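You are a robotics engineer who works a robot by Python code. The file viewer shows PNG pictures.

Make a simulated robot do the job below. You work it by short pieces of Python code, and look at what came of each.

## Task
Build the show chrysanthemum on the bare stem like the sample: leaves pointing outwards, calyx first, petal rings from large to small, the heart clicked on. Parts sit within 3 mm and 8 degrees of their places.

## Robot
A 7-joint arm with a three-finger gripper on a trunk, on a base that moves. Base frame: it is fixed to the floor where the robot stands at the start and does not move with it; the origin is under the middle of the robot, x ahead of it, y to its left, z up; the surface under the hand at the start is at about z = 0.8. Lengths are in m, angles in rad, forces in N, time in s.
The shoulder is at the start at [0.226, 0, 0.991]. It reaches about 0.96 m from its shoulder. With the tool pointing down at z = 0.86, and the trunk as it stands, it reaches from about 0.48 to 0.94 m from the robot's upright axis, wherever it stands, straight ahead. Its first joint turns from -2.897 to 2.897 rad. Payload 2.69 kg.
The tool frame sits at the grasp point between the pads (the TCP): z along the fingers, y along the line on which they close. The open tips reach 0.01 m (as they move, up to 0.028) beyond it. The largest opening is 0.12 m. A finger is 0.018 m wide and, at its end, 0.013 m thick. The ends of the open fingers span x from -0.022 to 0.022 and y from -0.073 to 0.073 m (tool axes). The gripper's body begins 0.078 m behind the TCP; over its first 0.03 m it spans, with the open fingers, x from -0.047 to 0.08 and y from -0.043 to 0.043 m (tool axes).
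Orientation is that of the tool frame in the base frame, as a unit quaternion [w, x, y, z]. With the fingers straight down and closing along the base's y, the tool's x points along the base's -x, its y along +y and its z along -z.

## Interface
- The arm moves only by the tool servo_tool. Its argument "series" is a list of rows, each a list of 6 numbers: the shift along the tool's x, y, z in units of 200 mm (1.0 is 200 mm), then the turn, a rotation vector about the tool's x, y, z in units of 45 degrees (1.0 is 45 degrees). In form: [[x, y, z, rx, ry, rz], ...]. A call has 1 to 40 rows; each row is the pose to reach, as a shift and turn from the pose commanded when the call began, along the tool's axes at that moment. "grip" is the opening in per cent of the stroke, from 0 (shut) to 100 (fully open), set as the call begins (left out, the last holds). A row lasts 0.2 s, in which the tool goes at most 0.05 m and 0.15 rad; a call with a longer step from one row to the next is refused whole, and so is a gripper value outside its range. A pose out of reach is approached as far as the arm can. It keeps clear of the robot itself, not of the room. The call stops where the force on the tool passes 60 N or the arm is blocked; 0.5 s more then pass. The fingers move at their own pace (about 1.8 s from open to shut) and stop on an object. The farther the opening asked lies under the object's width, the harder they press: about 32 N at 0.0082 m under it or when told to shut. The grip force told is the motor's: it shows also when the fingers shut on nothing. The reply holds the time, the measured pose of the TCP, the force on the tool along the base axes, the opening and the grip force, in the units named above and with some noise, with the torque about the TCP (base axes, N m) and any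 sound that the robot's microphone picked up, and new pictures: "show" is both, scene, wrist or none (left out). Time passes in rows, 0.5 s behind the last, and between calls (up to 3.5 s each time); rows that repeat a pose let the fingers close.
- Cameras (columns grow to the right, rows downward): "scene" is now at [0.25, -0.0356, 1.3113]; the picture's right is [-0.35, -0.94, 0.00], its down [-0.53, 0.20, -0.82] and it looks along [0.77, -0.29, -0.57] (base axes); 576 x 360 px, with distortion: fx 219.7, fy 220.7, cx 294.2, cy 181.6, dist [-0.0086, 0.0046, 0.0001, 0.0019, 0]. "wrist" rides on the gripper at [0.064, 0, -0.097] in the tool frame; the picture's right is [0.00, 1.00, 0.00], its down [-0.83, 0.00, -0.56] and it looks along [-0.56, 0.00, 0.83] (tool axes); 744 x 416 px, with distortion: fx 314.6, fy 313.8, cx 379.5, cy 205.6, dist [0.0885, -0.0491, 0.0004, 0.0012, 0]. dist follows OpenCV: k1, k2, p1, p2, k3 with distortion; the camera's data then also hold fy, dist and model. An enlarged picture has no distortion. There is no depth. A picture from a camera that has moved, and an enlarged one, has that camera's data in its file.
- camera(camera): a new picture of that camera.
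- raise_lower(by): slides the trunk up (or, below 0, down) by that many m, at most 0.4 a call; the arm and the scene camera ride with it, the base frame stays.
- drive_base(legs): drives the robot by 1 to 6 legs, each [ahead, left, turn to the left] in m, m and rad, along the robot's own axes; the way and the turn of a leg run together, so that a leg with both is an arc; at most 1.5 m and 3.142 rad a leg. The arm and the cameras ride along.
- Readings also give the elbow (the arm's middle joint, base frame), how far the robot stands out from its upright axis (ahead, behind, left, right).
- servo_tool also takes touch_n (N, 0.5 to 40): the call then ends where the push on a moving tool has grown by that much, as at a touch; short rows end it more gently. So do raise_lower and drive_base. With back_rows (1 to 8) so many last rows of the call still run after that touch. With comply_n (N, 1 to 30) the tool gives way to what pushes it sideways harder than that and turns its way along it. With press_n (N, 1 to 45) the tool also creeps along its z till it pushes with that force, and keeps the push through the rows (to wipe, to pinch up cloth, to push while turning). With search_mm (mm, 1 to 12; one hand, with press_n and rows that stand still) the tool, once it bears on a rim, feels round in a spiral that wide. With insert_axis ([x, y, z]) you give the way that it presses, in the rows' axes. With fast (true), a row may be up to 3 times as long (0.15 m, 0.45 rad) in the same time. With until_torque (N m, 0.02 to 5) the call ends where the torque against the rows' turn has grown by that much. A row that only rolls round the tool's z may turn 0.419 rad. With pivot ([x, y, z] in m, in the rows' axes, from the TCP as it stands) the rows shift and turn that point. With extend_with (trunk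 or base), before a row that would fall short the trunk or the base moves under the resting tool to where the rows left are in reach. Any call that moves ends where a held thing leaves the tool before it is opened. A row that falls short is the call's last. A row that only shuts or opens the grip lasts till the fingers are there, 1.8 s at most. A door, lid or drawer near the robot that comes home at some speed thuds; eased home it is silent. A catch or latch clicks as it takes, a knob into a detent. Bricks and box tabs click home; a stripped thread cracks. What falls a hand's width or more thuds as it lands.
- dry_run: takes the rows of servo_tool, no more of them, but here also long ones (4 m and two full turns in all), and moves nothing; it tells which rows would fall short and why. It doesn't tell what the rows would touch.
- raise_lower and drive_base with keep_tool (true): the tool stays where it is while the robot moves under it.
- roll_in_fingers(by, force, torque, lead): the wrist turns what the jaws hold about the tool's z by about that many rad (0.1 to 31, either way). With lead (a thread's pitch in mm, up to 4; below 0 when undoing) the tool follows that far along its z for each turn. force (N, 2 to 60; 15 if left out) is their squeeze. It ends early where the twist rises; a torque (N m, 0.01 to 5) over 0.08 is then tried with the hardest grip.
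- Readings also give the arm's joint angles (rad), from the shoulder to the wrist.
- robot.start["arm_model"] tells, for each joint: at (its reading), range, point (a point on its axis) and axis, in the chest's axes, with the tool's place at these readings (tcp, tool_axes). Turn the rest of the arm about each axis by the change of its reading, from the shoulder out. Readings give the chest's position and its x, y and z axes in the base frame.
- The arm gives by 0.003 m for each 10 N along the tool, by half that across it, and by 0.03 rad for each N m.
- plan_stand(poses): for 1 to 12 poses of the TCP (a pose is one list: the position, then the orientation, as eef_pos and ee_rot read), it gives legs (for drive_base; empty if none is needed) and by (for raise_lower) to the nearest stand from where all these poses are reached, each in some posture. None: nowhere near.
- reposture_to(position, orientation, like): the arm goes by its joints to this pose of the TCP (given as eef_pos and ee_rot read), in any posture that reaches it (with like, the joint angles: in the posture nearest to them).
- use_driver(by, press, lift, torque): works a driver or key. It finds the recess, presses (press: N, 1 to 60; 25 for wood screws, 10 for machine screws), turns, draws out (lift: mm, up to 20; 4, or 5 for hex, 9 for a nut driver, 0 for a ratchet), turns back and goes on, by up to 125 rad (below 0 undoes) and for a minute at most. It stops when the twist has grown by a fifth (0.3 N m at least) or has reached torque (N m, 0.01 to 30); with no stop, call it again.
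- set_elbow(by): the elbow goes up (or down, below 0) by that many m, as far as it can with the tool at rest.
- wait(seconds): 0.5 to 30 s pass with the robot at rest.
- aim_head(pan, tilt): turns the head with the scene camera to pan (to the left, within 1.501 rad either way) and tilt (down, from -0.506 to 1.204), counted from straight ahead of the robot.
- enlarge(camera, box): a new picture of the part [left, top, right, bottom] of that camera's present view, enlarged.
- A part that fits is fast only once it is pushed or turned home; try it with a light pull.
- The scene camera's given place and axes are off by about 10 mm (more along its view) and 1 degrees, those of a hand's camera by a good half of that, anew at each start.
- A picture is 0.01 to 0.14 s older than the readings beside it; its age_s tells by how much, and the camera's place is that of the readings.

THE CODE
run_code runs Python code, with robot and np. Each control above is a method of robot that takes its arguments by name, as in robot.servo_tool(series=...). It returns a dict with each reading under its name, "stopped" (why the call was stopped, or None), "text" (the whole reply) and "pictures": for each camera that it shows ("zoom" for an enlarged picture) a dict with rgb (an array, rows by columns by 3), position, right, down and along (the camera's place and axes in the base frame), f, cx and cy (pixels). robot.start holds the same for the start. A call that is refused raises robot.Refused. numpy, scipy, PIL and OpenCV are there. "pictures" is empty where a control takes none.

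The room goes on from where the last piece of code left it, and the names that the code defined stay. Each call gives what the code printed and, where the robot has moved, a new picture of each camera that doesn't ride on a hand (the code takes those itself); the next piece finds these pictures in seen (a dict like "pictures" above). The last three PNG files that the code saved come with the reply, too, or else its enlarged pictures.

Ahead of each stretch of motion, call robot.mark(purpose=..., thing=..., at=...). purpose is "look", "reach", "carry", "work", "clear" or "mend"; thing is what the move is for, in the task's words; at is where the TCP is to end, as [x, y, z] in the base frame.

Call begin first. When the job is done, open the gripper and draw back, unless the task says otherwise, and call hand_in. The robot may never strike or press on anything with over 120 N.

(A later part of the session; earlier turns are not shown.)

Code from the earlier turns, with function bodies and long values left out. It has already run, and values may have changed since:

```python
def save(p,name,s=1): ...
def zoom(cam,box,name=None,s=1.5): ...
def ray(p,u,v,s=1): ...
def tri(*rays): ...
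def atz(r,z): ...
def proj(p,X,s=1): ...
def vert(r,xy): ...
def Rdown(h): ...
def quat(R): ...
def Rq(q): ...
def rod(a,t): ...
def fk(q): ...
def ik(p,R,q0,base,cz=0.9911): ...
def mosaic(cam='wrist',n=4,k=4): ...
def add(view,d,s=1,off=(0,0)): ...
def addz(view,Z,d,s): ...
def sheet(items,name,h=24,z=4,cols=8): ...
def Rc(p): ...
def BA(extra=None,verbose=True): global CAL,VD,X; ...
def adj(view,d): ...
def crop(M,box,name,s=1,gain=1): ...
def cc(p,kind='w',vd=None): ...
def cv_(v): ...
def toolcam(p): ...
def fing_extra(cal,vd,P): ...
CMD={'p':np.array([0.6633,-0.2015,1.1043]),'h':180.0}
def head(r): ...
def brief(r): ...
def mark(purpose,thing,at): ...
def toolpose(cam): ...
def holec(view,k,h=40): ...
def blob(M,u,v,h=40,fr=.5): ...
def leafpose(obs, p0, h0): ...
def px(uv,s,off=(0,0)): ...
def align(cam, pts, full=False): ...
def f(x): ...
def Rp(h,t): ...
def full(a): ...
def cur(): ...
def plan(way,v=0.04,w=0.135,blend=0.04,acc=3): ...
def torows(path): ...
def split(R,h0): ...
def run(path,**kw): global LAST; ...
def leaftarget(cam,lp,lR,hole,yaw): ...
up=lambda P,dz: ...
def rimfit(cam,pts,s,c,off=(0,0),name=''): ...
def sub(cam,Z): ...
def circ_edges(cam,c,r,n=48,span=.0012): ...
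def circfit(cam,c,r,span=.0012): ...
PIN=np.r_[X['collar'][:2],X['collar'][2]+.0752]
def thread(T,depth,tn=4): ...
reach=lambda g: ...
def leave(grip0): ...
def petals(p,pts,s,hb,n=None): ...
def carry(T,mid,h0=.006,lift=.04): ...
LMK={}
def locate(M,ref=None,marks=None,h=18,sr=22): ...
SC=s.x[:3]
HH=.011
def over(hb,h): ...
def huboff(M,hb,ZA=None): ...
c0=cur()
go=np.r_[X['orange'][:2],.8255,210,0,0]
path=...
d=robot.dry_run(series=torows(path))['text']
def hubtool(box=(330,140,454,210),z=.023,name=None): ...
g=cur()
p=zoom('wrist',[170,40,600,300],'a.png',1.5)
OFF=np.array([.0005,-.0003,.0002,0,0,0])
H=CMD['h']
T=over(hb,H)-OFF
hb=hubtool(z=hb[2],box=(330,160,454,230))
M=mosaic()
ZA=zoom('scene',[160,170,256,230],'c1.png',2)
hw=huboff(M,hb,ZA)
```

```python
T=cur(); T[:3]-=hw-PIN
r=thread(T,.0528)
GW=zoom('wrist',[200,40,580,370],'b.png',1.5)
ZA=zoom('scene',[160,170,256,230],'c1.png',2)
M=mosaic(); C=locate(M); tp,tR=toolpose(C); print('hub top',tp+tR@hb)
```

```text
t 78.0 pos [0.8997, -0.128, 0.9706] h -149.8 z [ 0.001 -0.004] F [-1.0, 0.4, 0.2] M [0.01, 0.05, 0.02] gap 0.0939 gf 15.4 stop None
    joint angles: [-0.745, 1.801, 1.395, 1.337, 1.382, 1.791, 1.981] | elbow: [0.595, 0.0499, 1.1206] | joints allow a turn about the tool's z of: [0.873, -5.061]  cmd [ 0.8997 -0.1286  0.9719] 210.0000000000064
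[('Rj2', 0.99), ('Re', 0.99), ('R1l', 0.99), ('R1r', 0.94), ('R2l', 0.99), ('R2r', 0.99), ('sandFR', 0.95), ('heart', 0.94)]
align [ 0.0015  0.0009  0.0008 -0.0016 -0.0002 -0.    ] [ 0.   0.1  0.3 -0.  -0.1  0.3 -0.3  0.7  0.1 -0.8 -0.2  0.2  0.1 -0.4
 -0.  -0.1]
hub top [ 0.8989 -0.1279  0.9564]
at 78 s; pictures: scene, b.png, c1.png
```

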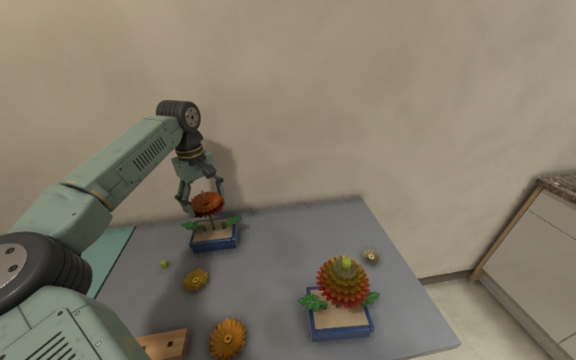

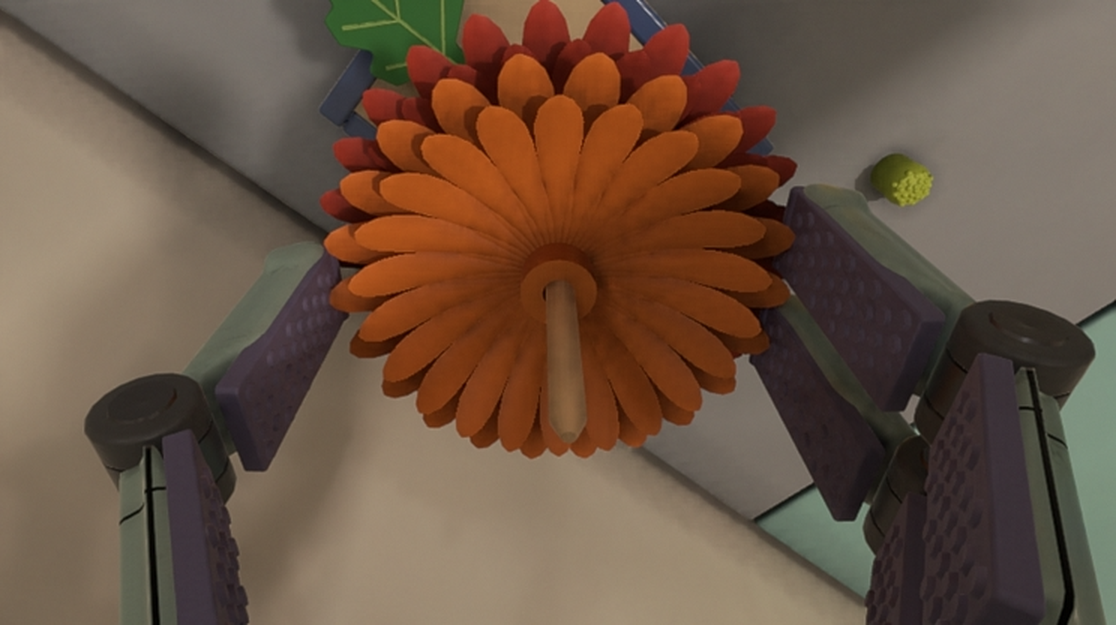

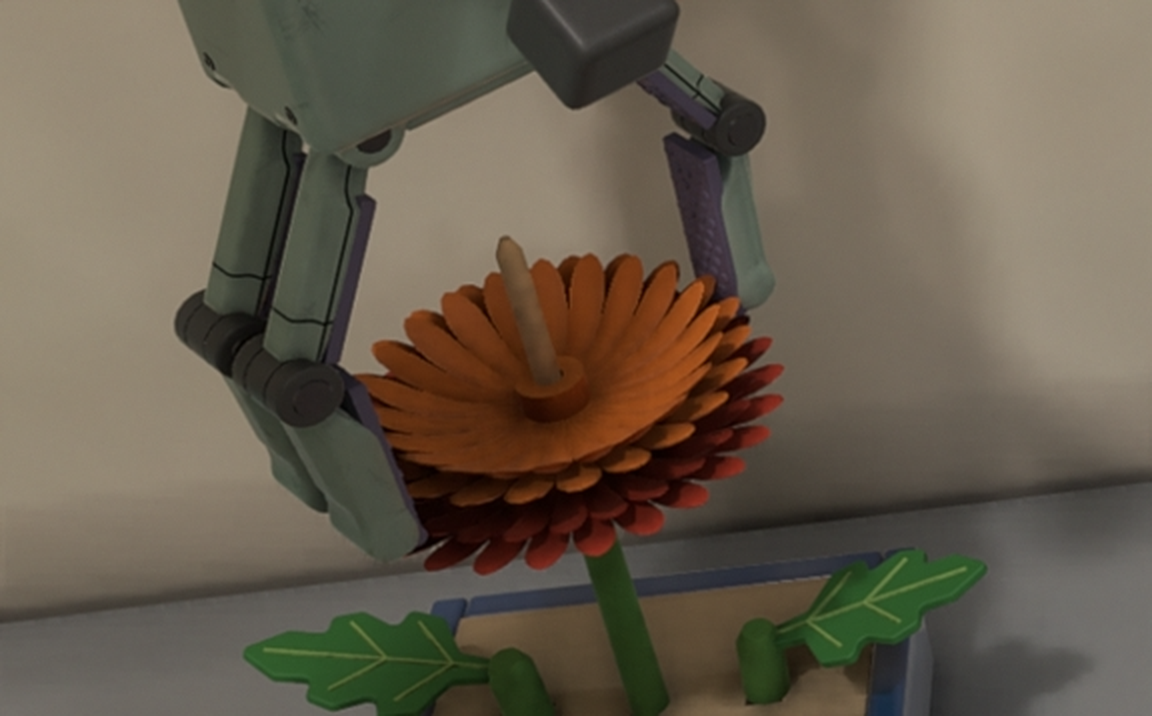

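```python
c0=cur(); ga=np.r_[X['amber'][:2],.8305,210,0,0]
path=plan([up(c0,.033),up(c0,.04)+[-.07,-.012,0,0,0,0],up(ga,.09)+[.04,0,0,0,0,0],up(ga,.045),up(ga,.018)],v=[.012,.02,.04,.04,.02,.01],blend=.035)
d=robot.dry_run(series=torows(np.vstack([path,ga])))['text']; print(d); assert d.startswith('every')
mark('clear','orange petal ring',up(cur(),.033)); run([c0],grip=88)
mark('reach','amber petal ring',ga)
r=run(path)
p=zoom('wrist',[170,40,600,300],'a.png',2)
ZA=zoom('scene',[160,170,256,230],'c1.png',2)
hb=hubtool(z=CMD['p'][2]-.8096,box=(330,130,454,200))
```

```text
every row is in reach
t 78.5 pos [0.8997, -0.1281, 0.9707] h -149.8 z [ 0.001 -0.004] F [0.0, -0.5, 0.4] M [0.0, 0.03, 0.02] gap 0.1059 gf 0.1 stop None
    mean force: [-0.09, 0.28, 0.01] | joint angles: [-0.745, 1.801, 1.395, 1.337, 1.382, 1.791, 1.981] | elbow: [0.5971, 0.0492, 1.1207] | joints allow a turn about the tool's z of: [0.873, -5.061]  cmd [ 0.8997 -0.1286  0.9719] 210.0000000000064
t 82.0 pos [0.5897, -0.1285, 0.8483] h -149.8 z [-0.001 -0.004] F [-0.2, -0.4, 0.5] M [-0.01, -0.02, 0.01] gap 0.1059 gf 0.1 stop None
    joint angles: [-1.41, 1.684, 1.41, 2.545, 1.374, 1.564, 1.471] | elbow: [0.4072, 0.1859, 1.0783] | joints allow a turn about the tool's z of: [1.571, -2.618]  cmd [ 0.5898 -0.1273  0.8485] 209.99999999999665
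hub in tool [-0.0005  0.      0.0389] r 3.363 8.064 e 0.000 0.016 by size [ 0.0001 -0.      0.0376] [ 0.0001 -0.      0.0377]
at 82 s; pictures: scene, a.png, c1.png
```

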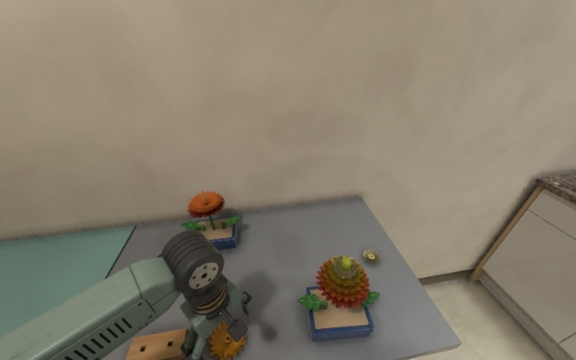

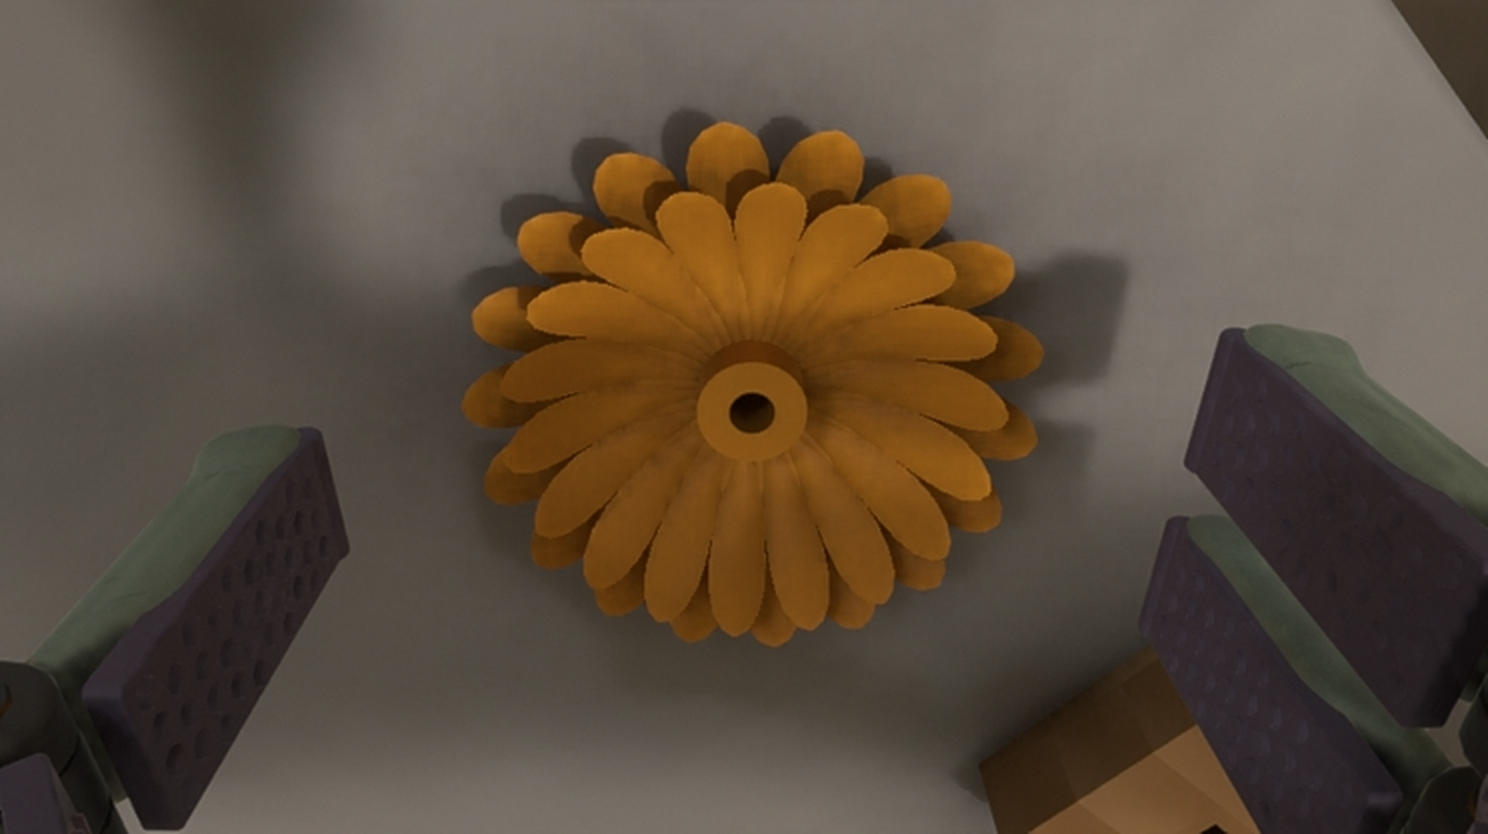

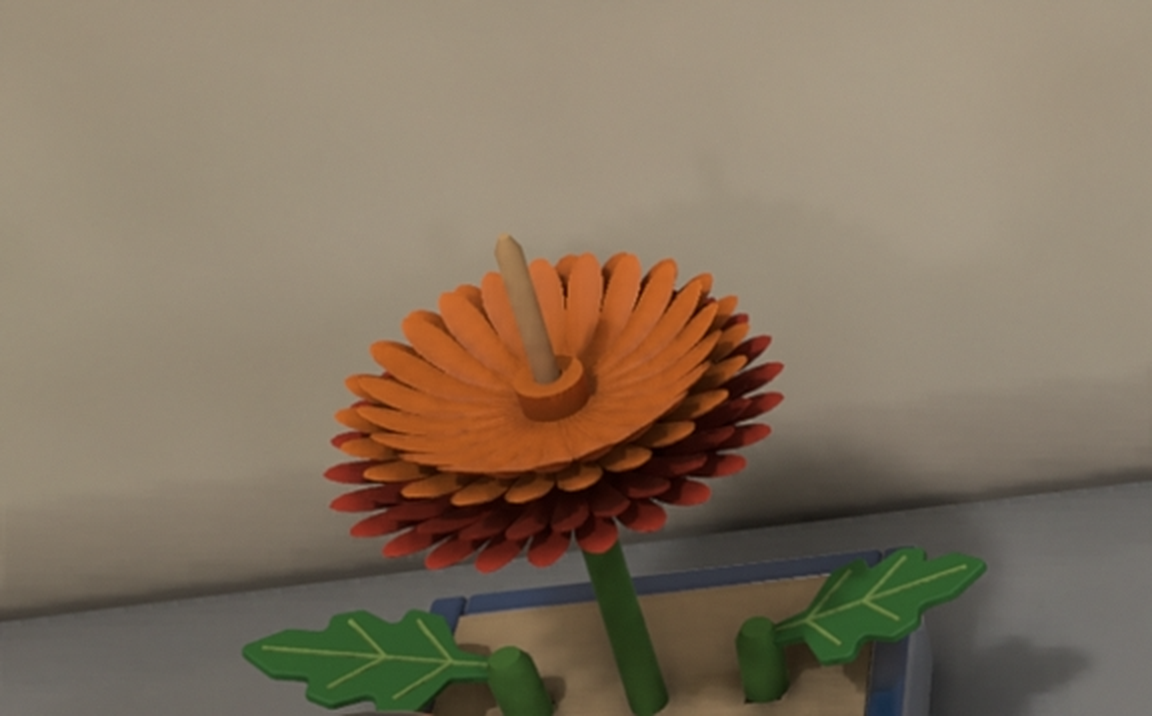

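```python
n,ph=petals(p,[(462,406),(472,316),(521,230),(608,155),(723,121),(843,131),(943,181),(1014,262),(1044,354),(1037,442)],2,hb)
petals(p,[(527,311),(586,239),(672,195),(775,182),(877,206),(953,265),(998,342)],2,hb)
dz=(ph+90/n)%(180/n)-90/n
g=cur(); g[:3]+=Rdown(g[3])@(hb-[0,0,.0209]); g[3]-=dz; print(g)
r=run(plan([g],v=.008,acc=2),grip=77)
r=run([cur()],grip=62.5)
p=zoom('wrist',[170,40,600,300],'a.png',1.5)
hb=hubtool(z=.0209,box=(330,150,454,220))
```

```text
rim above hub top 3.3 dia 81.9 [-85.9 -66.6 -47.  -26.1  -5.7  14.7  34.4  55.   75.   94.2]
n 18 tip nearest +y is off by 4.192689810772434
rim above hub top 7.4 dia 69.7 [-57.8 -37.1 -17.2   3.5  24.6  45.3  66.1]
n 17 tip nearest +y is off by -1.3601187505981274
[  0.5897  -0.1274   0.8318 205.8073  -0.      -0.    ]
t 83.1 pos [0.5899, -0.1266, 0.8303] h -154.2 z [-0.002 -0.   ] F [-0.6, -0.2, 1.2] M [0.0, 0.0, -0.04] gap 0.092 gf 0.0 stop None
    joint angles: [-1.407, 1.662, 1.468, 2.552, 1.431, 1.552, 1.545] | elbow: [0.4088, 0.1861, 1.0659] | joints allow a turn about the tool's z of: [1.396, -3.84]  cmd [ 0.5897 -0.1274  0.8318] 205.8073101892242
t 84.2 pos [0.5899, -0.1267, 0.8306] h -154.2 z [-0.002 -0.   ] F [0.1, 0.0, 0.7] M [-0.02, 0.03, -0.02] gap 0.0802 gf 15.4 stop None
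    mean force: [-0.04, -0.36, 0.18] | joint angles: [-1.407, 1.663, 1.466, 2.552, 1.431, 1.552, 1.545] | elbow: [0.4088, 0.1861, 1.0659] | joints allow a turn about the tool's z of: [1.396, -3.84]  cmd [ 0.5897 -0.1274  0.8318] 205.8073101892242
hub in tool [0.0005 0.0005 0.0209] r 3.330 7.983 e 0.000 0.017 by size [0.0005 0.0005 0.0209] [0.0004 0.0005 0.021 ]
at 84 s; pictures: scene, a.png
```

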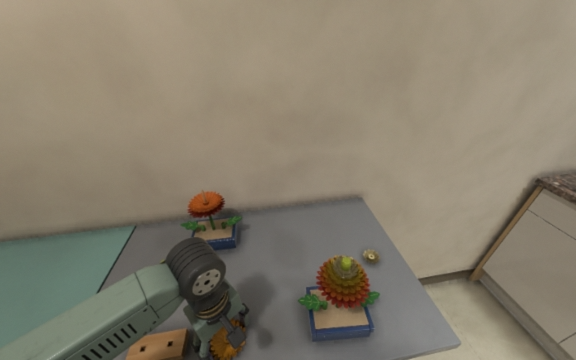

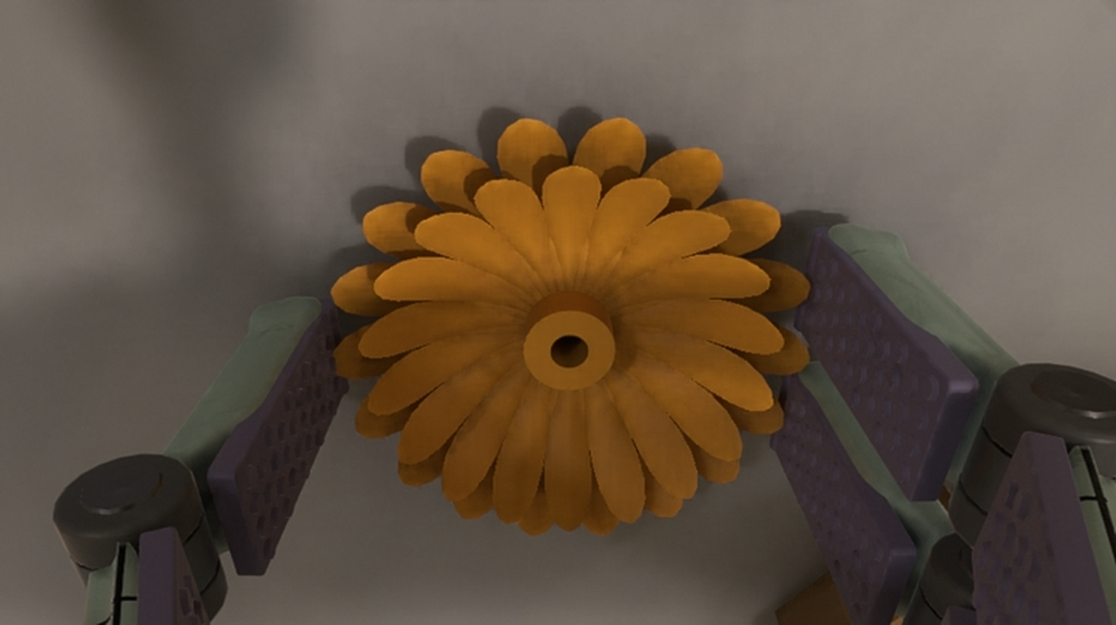

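```python
OFF=np.array([.0003,0,-.0005,0,0,0])
H=CMD['h']; T=over(hb,H)-OFF
mark('carry','amber petal ring',up(T,-.0422))
r=carry(T,[(0.68,-0.127,0.985,H),(0.80,-0.127,T[2]+.026,H)])
hb=hubtool(z=hb[2],box=(330,150,454,220))
M=mosaic(); save(M,'m.png',.4)
ZA=zoom('scene',[160,170,256,230],'c1.png',2)
hw=huboff(M,hb,ZA)
```

```text
17 every row is in reach lowest over pin tip [0.024 0.023 0.022 0.014 0.008 0.006]
t 87.9 pos [0.9009, -0.1267, 1.0356] h -154.2 z [-0.002 -0.   ] F [-0.7, 1.4, -0.4] M [-0.01, -0.01, -0.02] gap 0.0802 gf 15.2 stop None
    joint angles: [-0.709, 1.918, 1.386, 1.216, 1.295, 1.855, 2.112] | elbow: [0.5983, 0.0339, 1.1631] | joints allow a turn about the tool's z of: [0.873, -5.061]  cmd [ 0.8989 -0.1278  1.037 ] 205.8073101892242
hub in tool [0.0004 0.0006 0.0209] r 3.331 7.984 e 0.001 0.018 by size [0.0005 0.0006 0.0209] [0.0004 0.0006 0.021 ]
[('Rj2', 0.99), ('Re', 0.99), ('R1l', 0.97), ('R2l', 1.0), ('R2r', 0.99), ('heart', 0.96)]
align [ 0.0009  0.0002 -0.0001  0.0005 -0.0008 -0.0006] [-0.   0.   0.3 -0.  -0.1  0.2  0.  -0.1 -0.2 -0.   0.  -0. ]
hub underside - pin tip (mm) [1.3 1.  5.1] tool z [-0.0014 -0.0004] true-cmd [ 1.6  1.  -1.3]
scene: hub top expected at [481.434  179.5273] pin axis [486.1228 181.6892] leaf j2 [862.0641 601.3464]
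at 88 s; pictures: scene, m.png, c1.png
```

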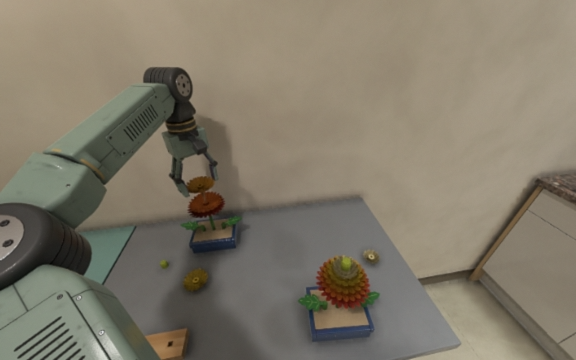

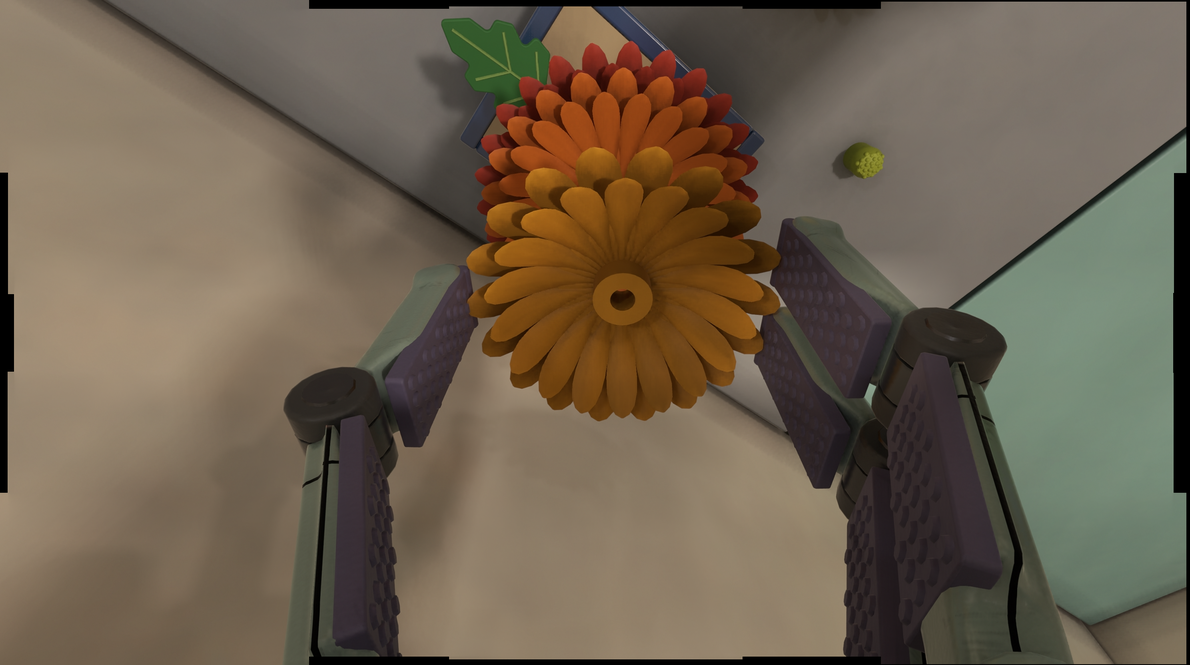

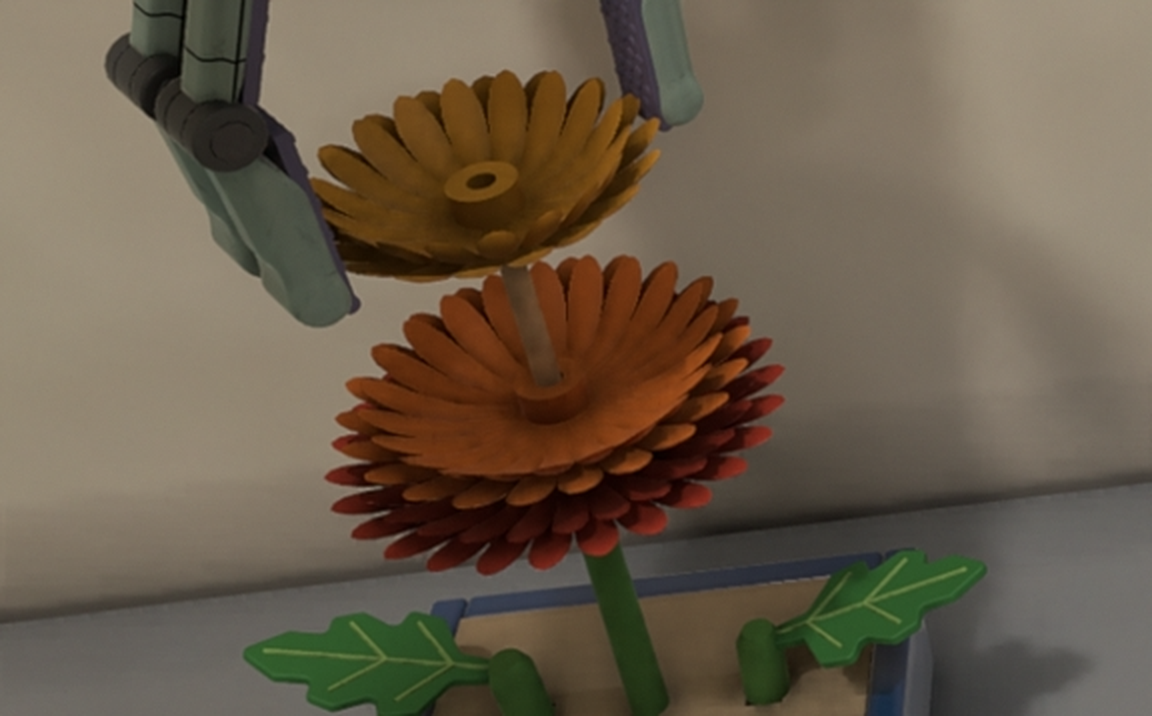

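```python
T=cur(); T[:3]-=hw-PIN
r=thread(T,.0418)
GW=zoom('wrist',[200,40,580,370],'b.png',1.5)
ZA=zoom('scene',[160,170,256,230],'c1.png',2)
M=mosaic(); C=locate(M); tp,tR=toolpose(C); print('hub top',tp+tR@hb)
```

```text
!! commanded pose re-read
t 91.0 pos [0.8995, -0.1293, 0.991] h -154.2 z [-0.002 -0.   ] F [0.8, 0.2, -0.5] M [0.02, -0.02, 0.0] gap 0.0802 gf 15.3 stop stopped in row 12: the force on the tool changed by as much as was asked; the commanded pose now lies on the row's line, as far along as the tool got
    joint angles: [-0.744, 1.857, 1.414, 1.311, 1.325, 1.791, 2.073] | elbow: [0.5935, 0.0453, 1.1375] | joints allow a turn about the tool's z of: [0.873, -5.061] | stopped in row 12: the force on the tool changed by as much as was asked; the commanded pose now lies on the row's line, as far along as the tool got  cmd [ 0.8976 -0.1288  0.991 ] 205.8073101892242
[('Rj2', 0.98), ('Re', 0.99), ('R1l', 0.98), ('R1r', 0.91), ('R2l', 0.99), ('R2r', 0.99), ('sandFR', 0.94), ('heart', 0.97)]
align [ 0.0006  0.0004  0.0002 -0.0004  0.0025 -0.0003] [-0.1 -0.3 -0.2 -0.2  0.3  1.  -0.6  0.5  0.2 -0.3  0.2 -0.1  0.2 -0.5
  0.  -0.2]
hub top [ 0.8981 -0.1275  0.9693]
at 91 s; pictures: scene, b.png, c1.png
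```

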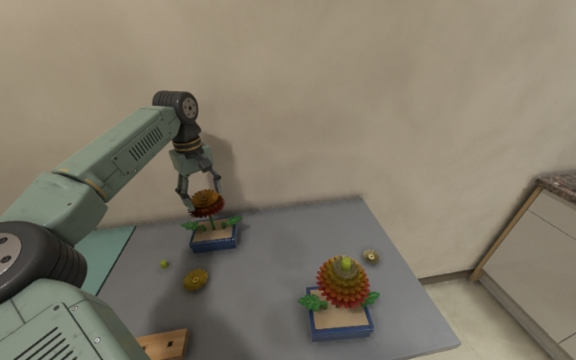

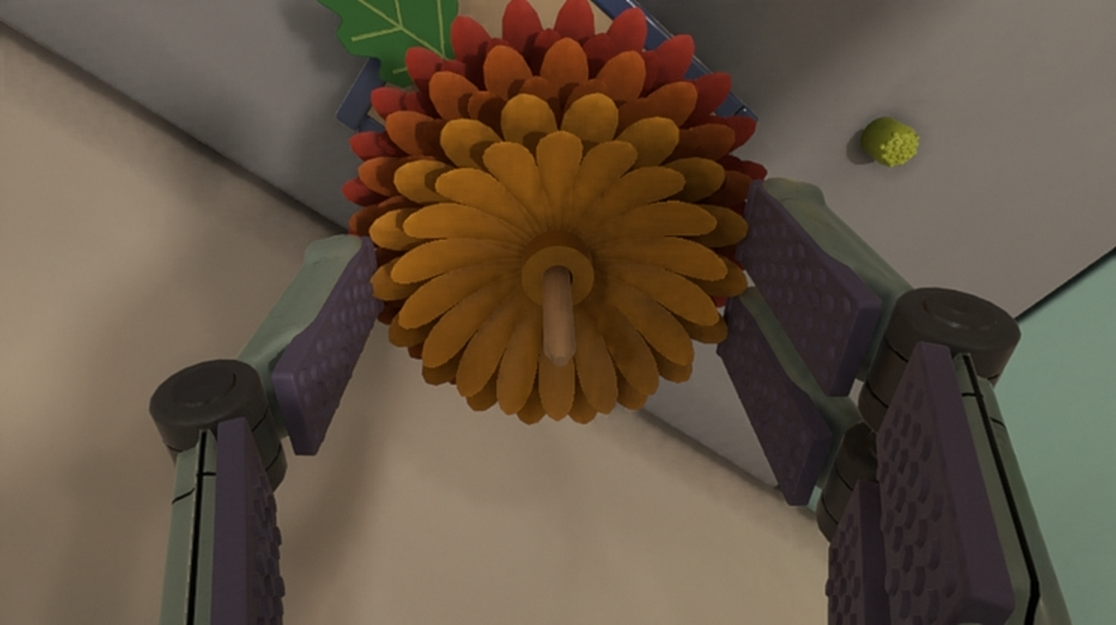

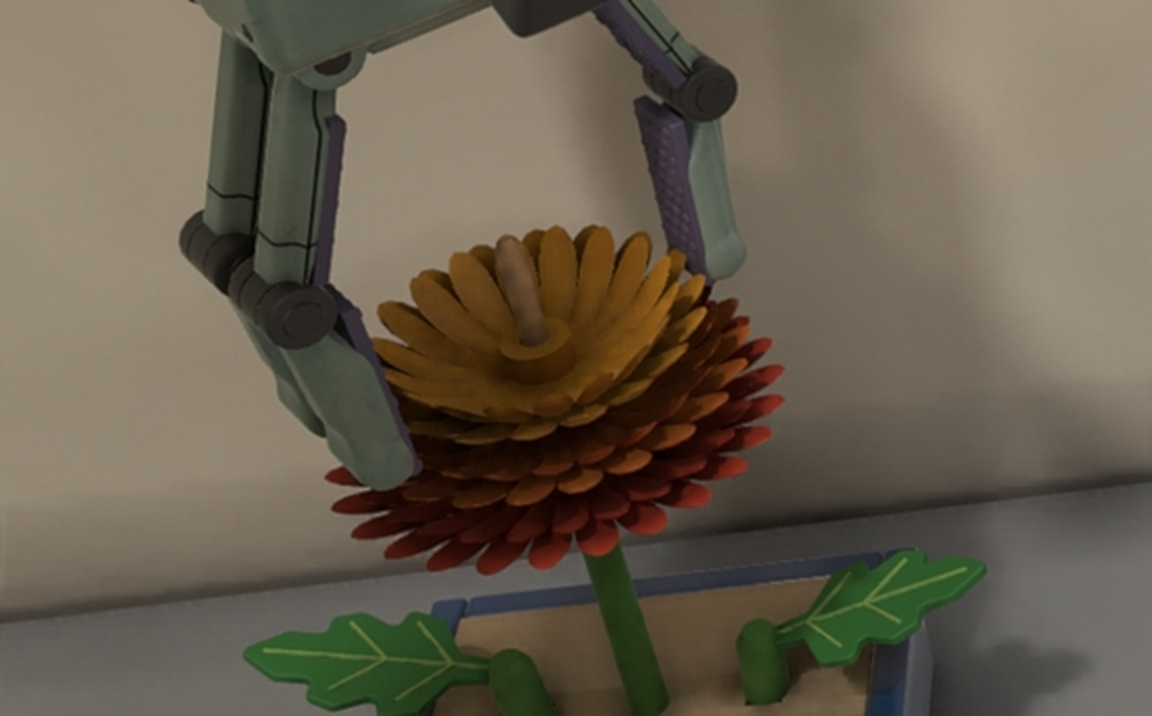

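```python
c0=cur(); gy=np.r_[X['yellow'][:2],.835,208,0,0]
path=plan([up(c0,.028),up(c0,.033)+[-.06,.012,0,0,0,0],up(gy,.165)+[.005,-.003,0,0,0,0],up(gy,.05),up(gy,.02)],v=[.012,.02,.03,.04,.025,.01],blend=.04)
d=robot.dry_run(series=torows(np.vstack([path,gy])))['text']; print(d); assert d.startswith('every')
print(np.c_[np.linalg.norm(path[:,:2]-PIN[:2],axis=1),path[:,2]].round(3).tolist())
mark('clear','amber petal ring',up(cur(),.028)); run([c0],grip=76)
mark('reach','yellow petal ring',gy)
r=run(path)
p=zoom('wrist',[170,40,600,300],'a.png',2)
ZA=zoom('scene',[160,170,256,230],'c1.png',2)
hb=hubtool(z=CMD['p'][2]-.8106,box=(330,130,454,200))
```

```text
every row is in reach
[[0.002, 0.995], [0.002, 1.005], [0.012, 1.019], [0.035, 1.022], [0.063, 1.022], [0.092, 1.015], [0.125, 1.006], [0.147, 0.979], [0.149, 0.945], [0.15, 0.915], [0.151, 0.888], [0.152, 0.868], [0.152, 0.859], [0.152, 0.855]]
t 91.5 pos [0.897, -0.1293, 0.9907] h -154.2 z [-0.002 -0.   ] F [-0.1, 0.3, 0.0] M [-0.02, 0.01, -0.01] gap 0.091 gf 0.0 stop None
    mean force: [0.12, -0.45, -0.27] | joint angles: [-0.745, 1.859, 1.412, 1.318, 1.325, 1.791, 2.068] | elbow: [0.5963, 0.0471, 1.1389] | joints allow a turn about the tool's z of: [0.873, -5.061]  cmd [ 0.8976 -0.1288  0.991 ] 205.8073101892242
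t 94.8 pos [0.761, -0.0654, 0.8555] h -152.0 z [0.001 0.004] F [0.1, 0.3, -0.6] M [0.05, -0.02, -0.02] gap 0.091 gf 0.1 stop None
    joint angles: [-1.203, 1.665, 1.478, 1.967, 1.45, 1.62, 1.881] | elbow: [0.4764, 0.1591, 1.072] | joints allow a turn about the tool's z of: [1.047, -5.061]  cmd [ 0.7616 -0.0624  0.855 ] 208.00000000000085
hub in tool [0.0002 0.0004 0.0444] r 3.290 7.896 e 0.002 0.017 by size [-0.0007  0.0005  0.0461] [-0.0006  0.0005  0.046 ]
at 95 s; pictures: scene, a.png, c1.png
```

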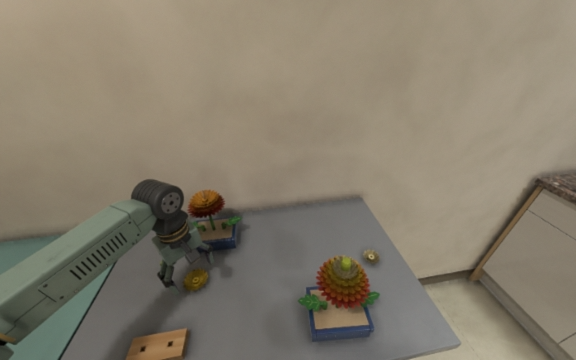

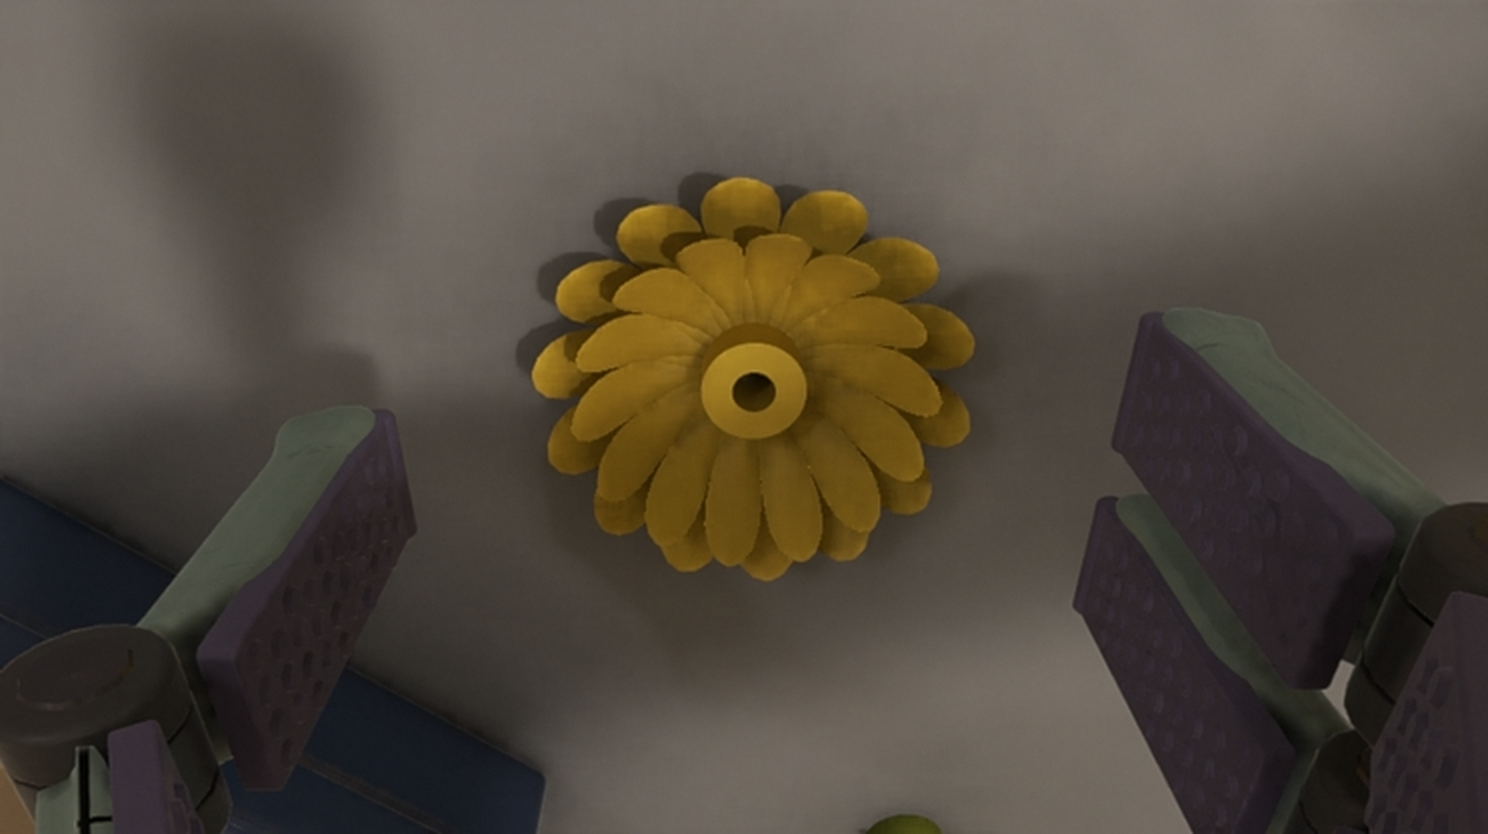

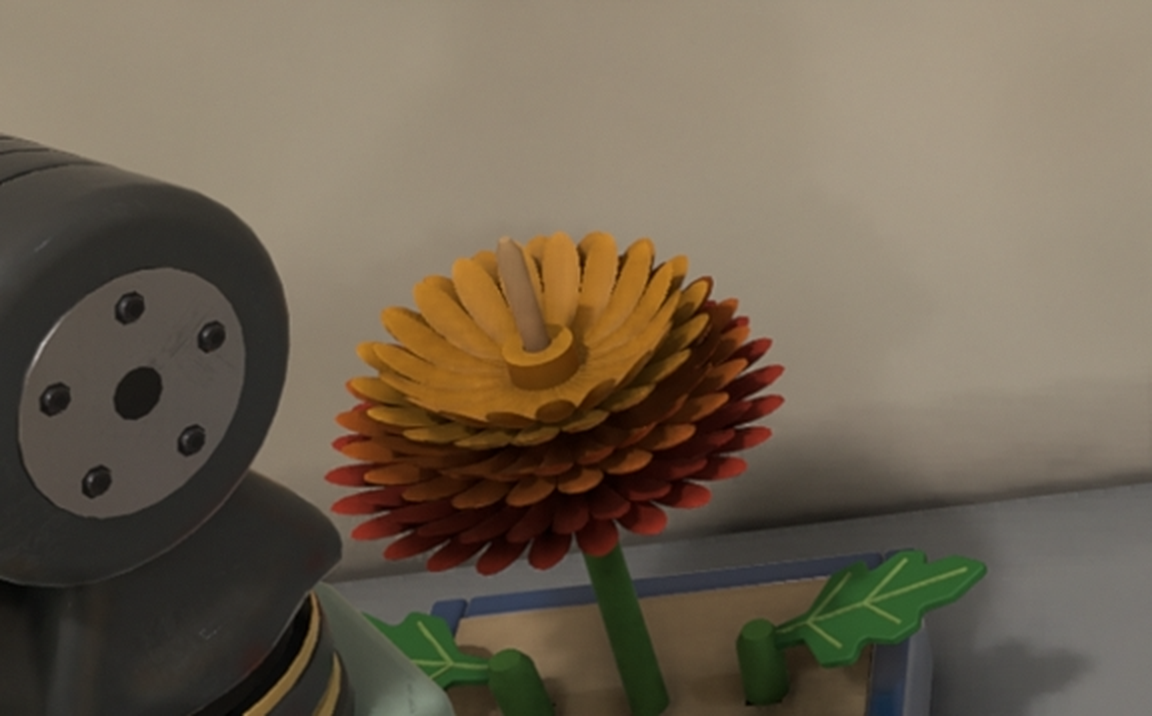

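```python
n,ph=petals(p,[(531,378),(557,288),(631,210),(740,177),(850,194),(935,256),(975,343),(968,430)],2,hb,14)
petals(p,[(576,364),(613,297),(700,243),(793,235),(876,272),(927,338)],2,hb,14)
dz=(ph+90/n)%(180/n)-90/n
g=cur(); g[:3]+=Rdown(g[3])@(hb-[0,0,.0243]); g[3]-=dz; print(g)
r=run(plan([g],v=.008,acc=2),grip=64)
r=run([cur()],grip=49)
p=zoom('wrist',[170,40,600,300],'a.png',1.5)
hb=hubtool(z=.0243,box=(330,150,454,220))
if r['gripper_force']>9 and r['finger_gap']>.06:
    OFF=np.array([.001,.0005,-.0007,0,0,0])
    H=CMD['h']; T=over(hb,H)-OFF
    mark('carry','yellow petal ring',up(T,-.0312))
    r=carry(T,[(0.77,-0.066,1.01,H),(0.82,-0.09,T[2]+.026,H)])
    hb=hubtool(z=hb[2],box=(330,150,454,220))
    M=mosaic(); save(M,'m.png',.4)
    ZA=zoom('scene',[160,170,256,230],'c1.png',2)
    hw=huboff(M,hb,ZA)
```

```text
rim above hub top 3.3 dia 66.0 [-83.2 -57.6 -30.7  -4.1  21.8  47.8  73.6  98.4]
n 14 tip nearest +y is off by 8.267496693516827
rim above hub top 7.5 dia 53.3 [-72.4 -47.5 -16.8   9.8  36.6  63.4]
n 14 tip nearest +y is off by -4.33378175648354
[  0.762   -0.0617   0.8332 212.5896  -0.       0.    ]
t 95.8 pos [0.7616, -0.0612, 0.8343] h -147.4 z [0. 0.] F [0.1, 0.3, 0.3] M [0.0, -0.01, -0.01] gap 0.0769 gf 0.1 stop None
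    joint angles: [-1.206, 1.642, 1.522, 1.969, 1.487, 1.59, 1.808] | elbow: [0.4779, 0.162, 1.0626] | joints allow a turn about the tool's z of: [1.047, -4.887]  cmd [ 0.762  -0.0617  0.8332] 212.5896461636269
t 97.3 pos [0.7616, -0.0612, 0.8344] h -147.4 z [0. 0.] F [0.4, 0.2, 0.0] M [-0.05, 0.0, -0.04] gap 0.0629 gf 12.8 stop None
    mean force: [-0.11, 0.11, 0.12] | joint angles: [-1.206, 1.642, 1.522, 1.969, 1.487, 1.59, 1.806] | elbow: [0.4779, 0.162, 1.0626] | joints allow a turn about the tool's z of: [1.047, -4.887]  cmd [ 0.762  -0.0617  0.8332] 212.5896461636269
hub in tool [0.0009 0.     0.0243] r 3.352 8.040 e 0.001 0.003 by size [0.0014 0.     0.0235] [0.0013 0.     0.0236]
15 every row is in reach lowest over pin tip [0.025 0.023 0.022 0.014 0.008 0.006]
t 100.8 pos [0.8989, -0.1272, 1.0404] h -147.4 z [0. 0.] F [-0.3, 0.1, 0.1] M [0.03, 0.0, 0.01] gap 0.0629 gf 12.9 stop None
    joint angles: [-0.71, 1.925, 1.382, 1.216, 1.292, 1.862, 1.993] | elbow: [0.5943, 0.0313, 1.166] | joints allow a turn about the tool's z of: [1.047, -5.061]  cmd [ 0.8987 -0.1273  1.0398] 212.589646163627
hub in tool [ 0.0013 -0.      0.0235] r 3.331 7.987 e 0.005 0.010 by size [ 0.0014 -0.      0.0235] [0.0013 0.     0.0236]
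[('Rj2', 0.99), ('R1l', 0.99), ('R2r', 0.99), ('sandFR', 0.9), ('heart', 0.98)]
align [-0.0001  0.0005 -0.0009  0.0004  0.0018 -0.0008] [ 0.1  0.1  0.1  0.1 -0.3  0.   0.2 -0.3  0.   0. ]
hub underside - pin tip (mm) [-0.8  0.8  6.7] tool z [-0.0024  0.0019] true-cmd [0.3 1.2 0. ]
scene: hub top expected at [481.2697 178.9441] pin axis [484.632  176.5478] leaf j2 [862.225  601.6605]
at 101 s; pictures: scene, a.png, m.png, c1.png
```

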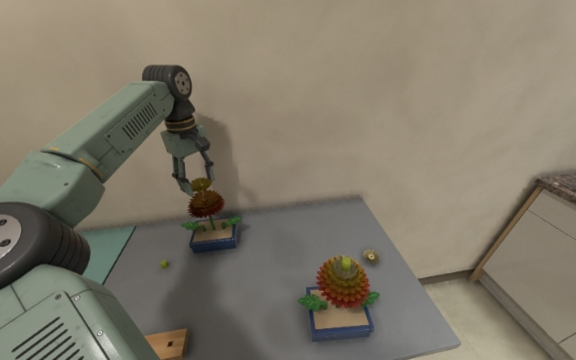

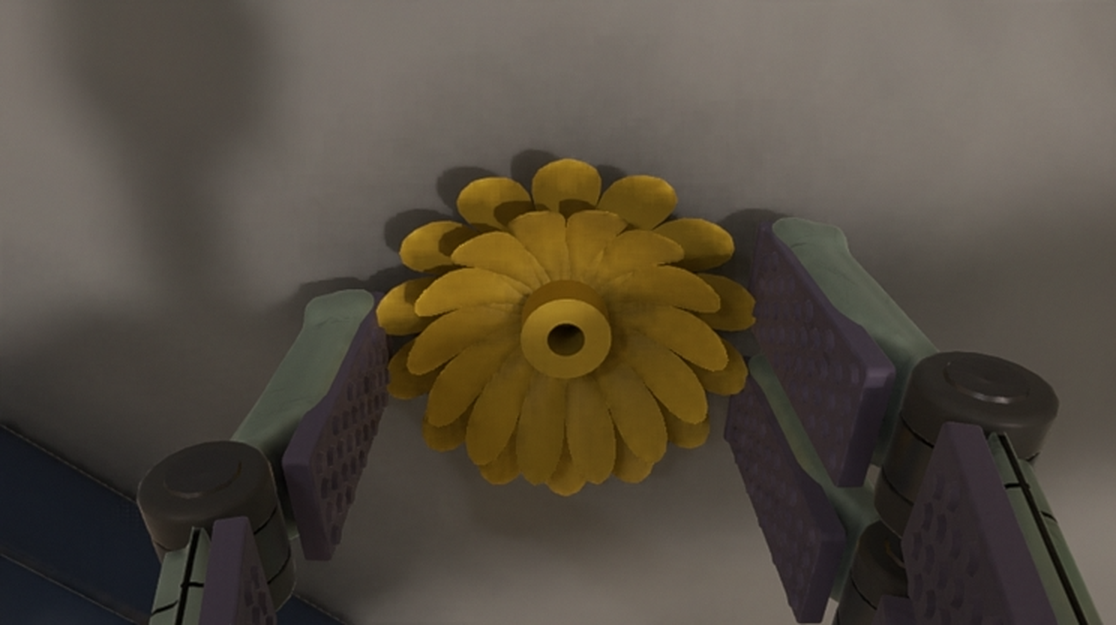

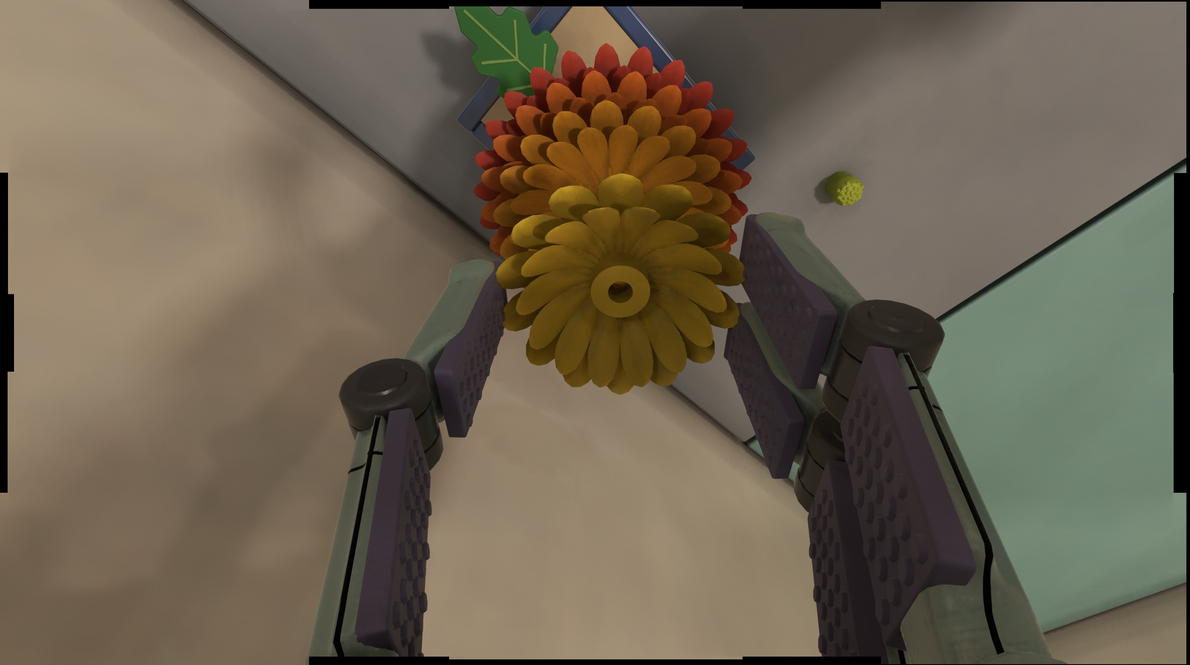

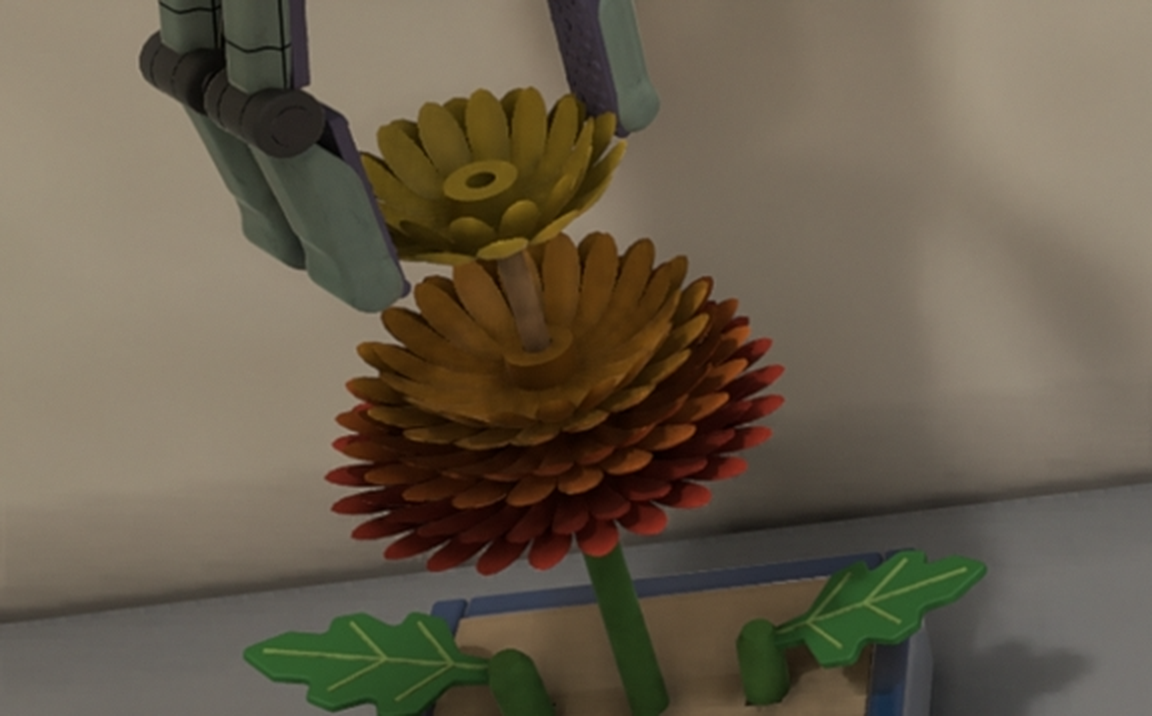

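```python
T=cur(); T[:3]-=hw-PIN
r=thread(T,.0304)
GW=zoom('wrist',[200,40,580,370],'b.png',1.5)
ZA=zoom('scene',[160,170,256,230],'c1.png',2)
M=mosaic(); C=locate(M); tp,tR=toolpose(C); print('hub top',tp+tR@hb)
# clearance of the arm from the sample for the cream ring
base=(0.0916,-0.1613,0.0)
for q0 in (np.array(r['joint angles']),np.array([-0.017,1.672,1.627,1.361,1.459,1.536,1.278])):
    q,e,el=ik(np.r_[X['cream'][:2],.835],Rdown(215),q0,base,1.0313); W=np.r_[X['cream'][:2],.835+.2354]
    seg=np.linspace(el,W,50); dd=np.linalg.norm(seg[:,:2]-SC[:2],axis=1); print(q.round(2),el,dd.min(),seg[dd.argmin()])
ZC=zoom('scene',[320,225,416,285]); print('cream now',atz(ray(cc(ZC,'s'),*blob(ZC,*proj(cc(ZC,'s'),X['cream']),13)[0]),X['cream'][2]),X['cream'])
```

```text
t 102.9 pos [0.8991, -0.1268, 1.0044] h -147.4 z [0. 0.] F [1.0, -0.2, 1.5] M [0.03, -0.07, 0.0] gap 0.0629 gf 12.7 stop None
    joint angles: [-0.733, 1.876, 1.407, 1.285, 1.316, 1.81, 1.965] | elbow: [0.5918, 0.0417, 1.1485] | joints allow a turn about the tool's z of: [1.047, -5.061]  cmd [ 0.8994 -0.1281  1.0027] 212.589646163627
[('Rj2', 0.99), ('R1l', 0.97), ('R2l', 0.99), ('R2r', 0.99), ('sandFR', 0.98), ('heart', 0.95)]
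align [ 0.0004  0.0007  0.0003 -0.001   0.0007 -0.0021] [-0.   0.   0.1  0.8  0.1 -0.7 -0.2  0.2 -0.1 -0.4 -0.  -0.1]
hub top [ 0.8984 -0.1281  0.9804]
[-0.02  1.7   1.58  1.76  1.44  1.53  0.8 ] [ 0.6746 -0.1884  1.0788] 0.11242858138937445 [ 0.6626 -0.38    1.0743]
[-0.02  1.72  1.6   1.76  1.43  1.52  0.8 ] [ 0.6738 -0.1886  1.0844] 0.11205721063460719 [ 0.6622 -0.38    1.077 ]
cream now [ 0.6517 -0.5494  0.8095] [ 0.6519 -0.5494  0.8095]
at 103 s; pictures: scene, b.png, c1.png
```

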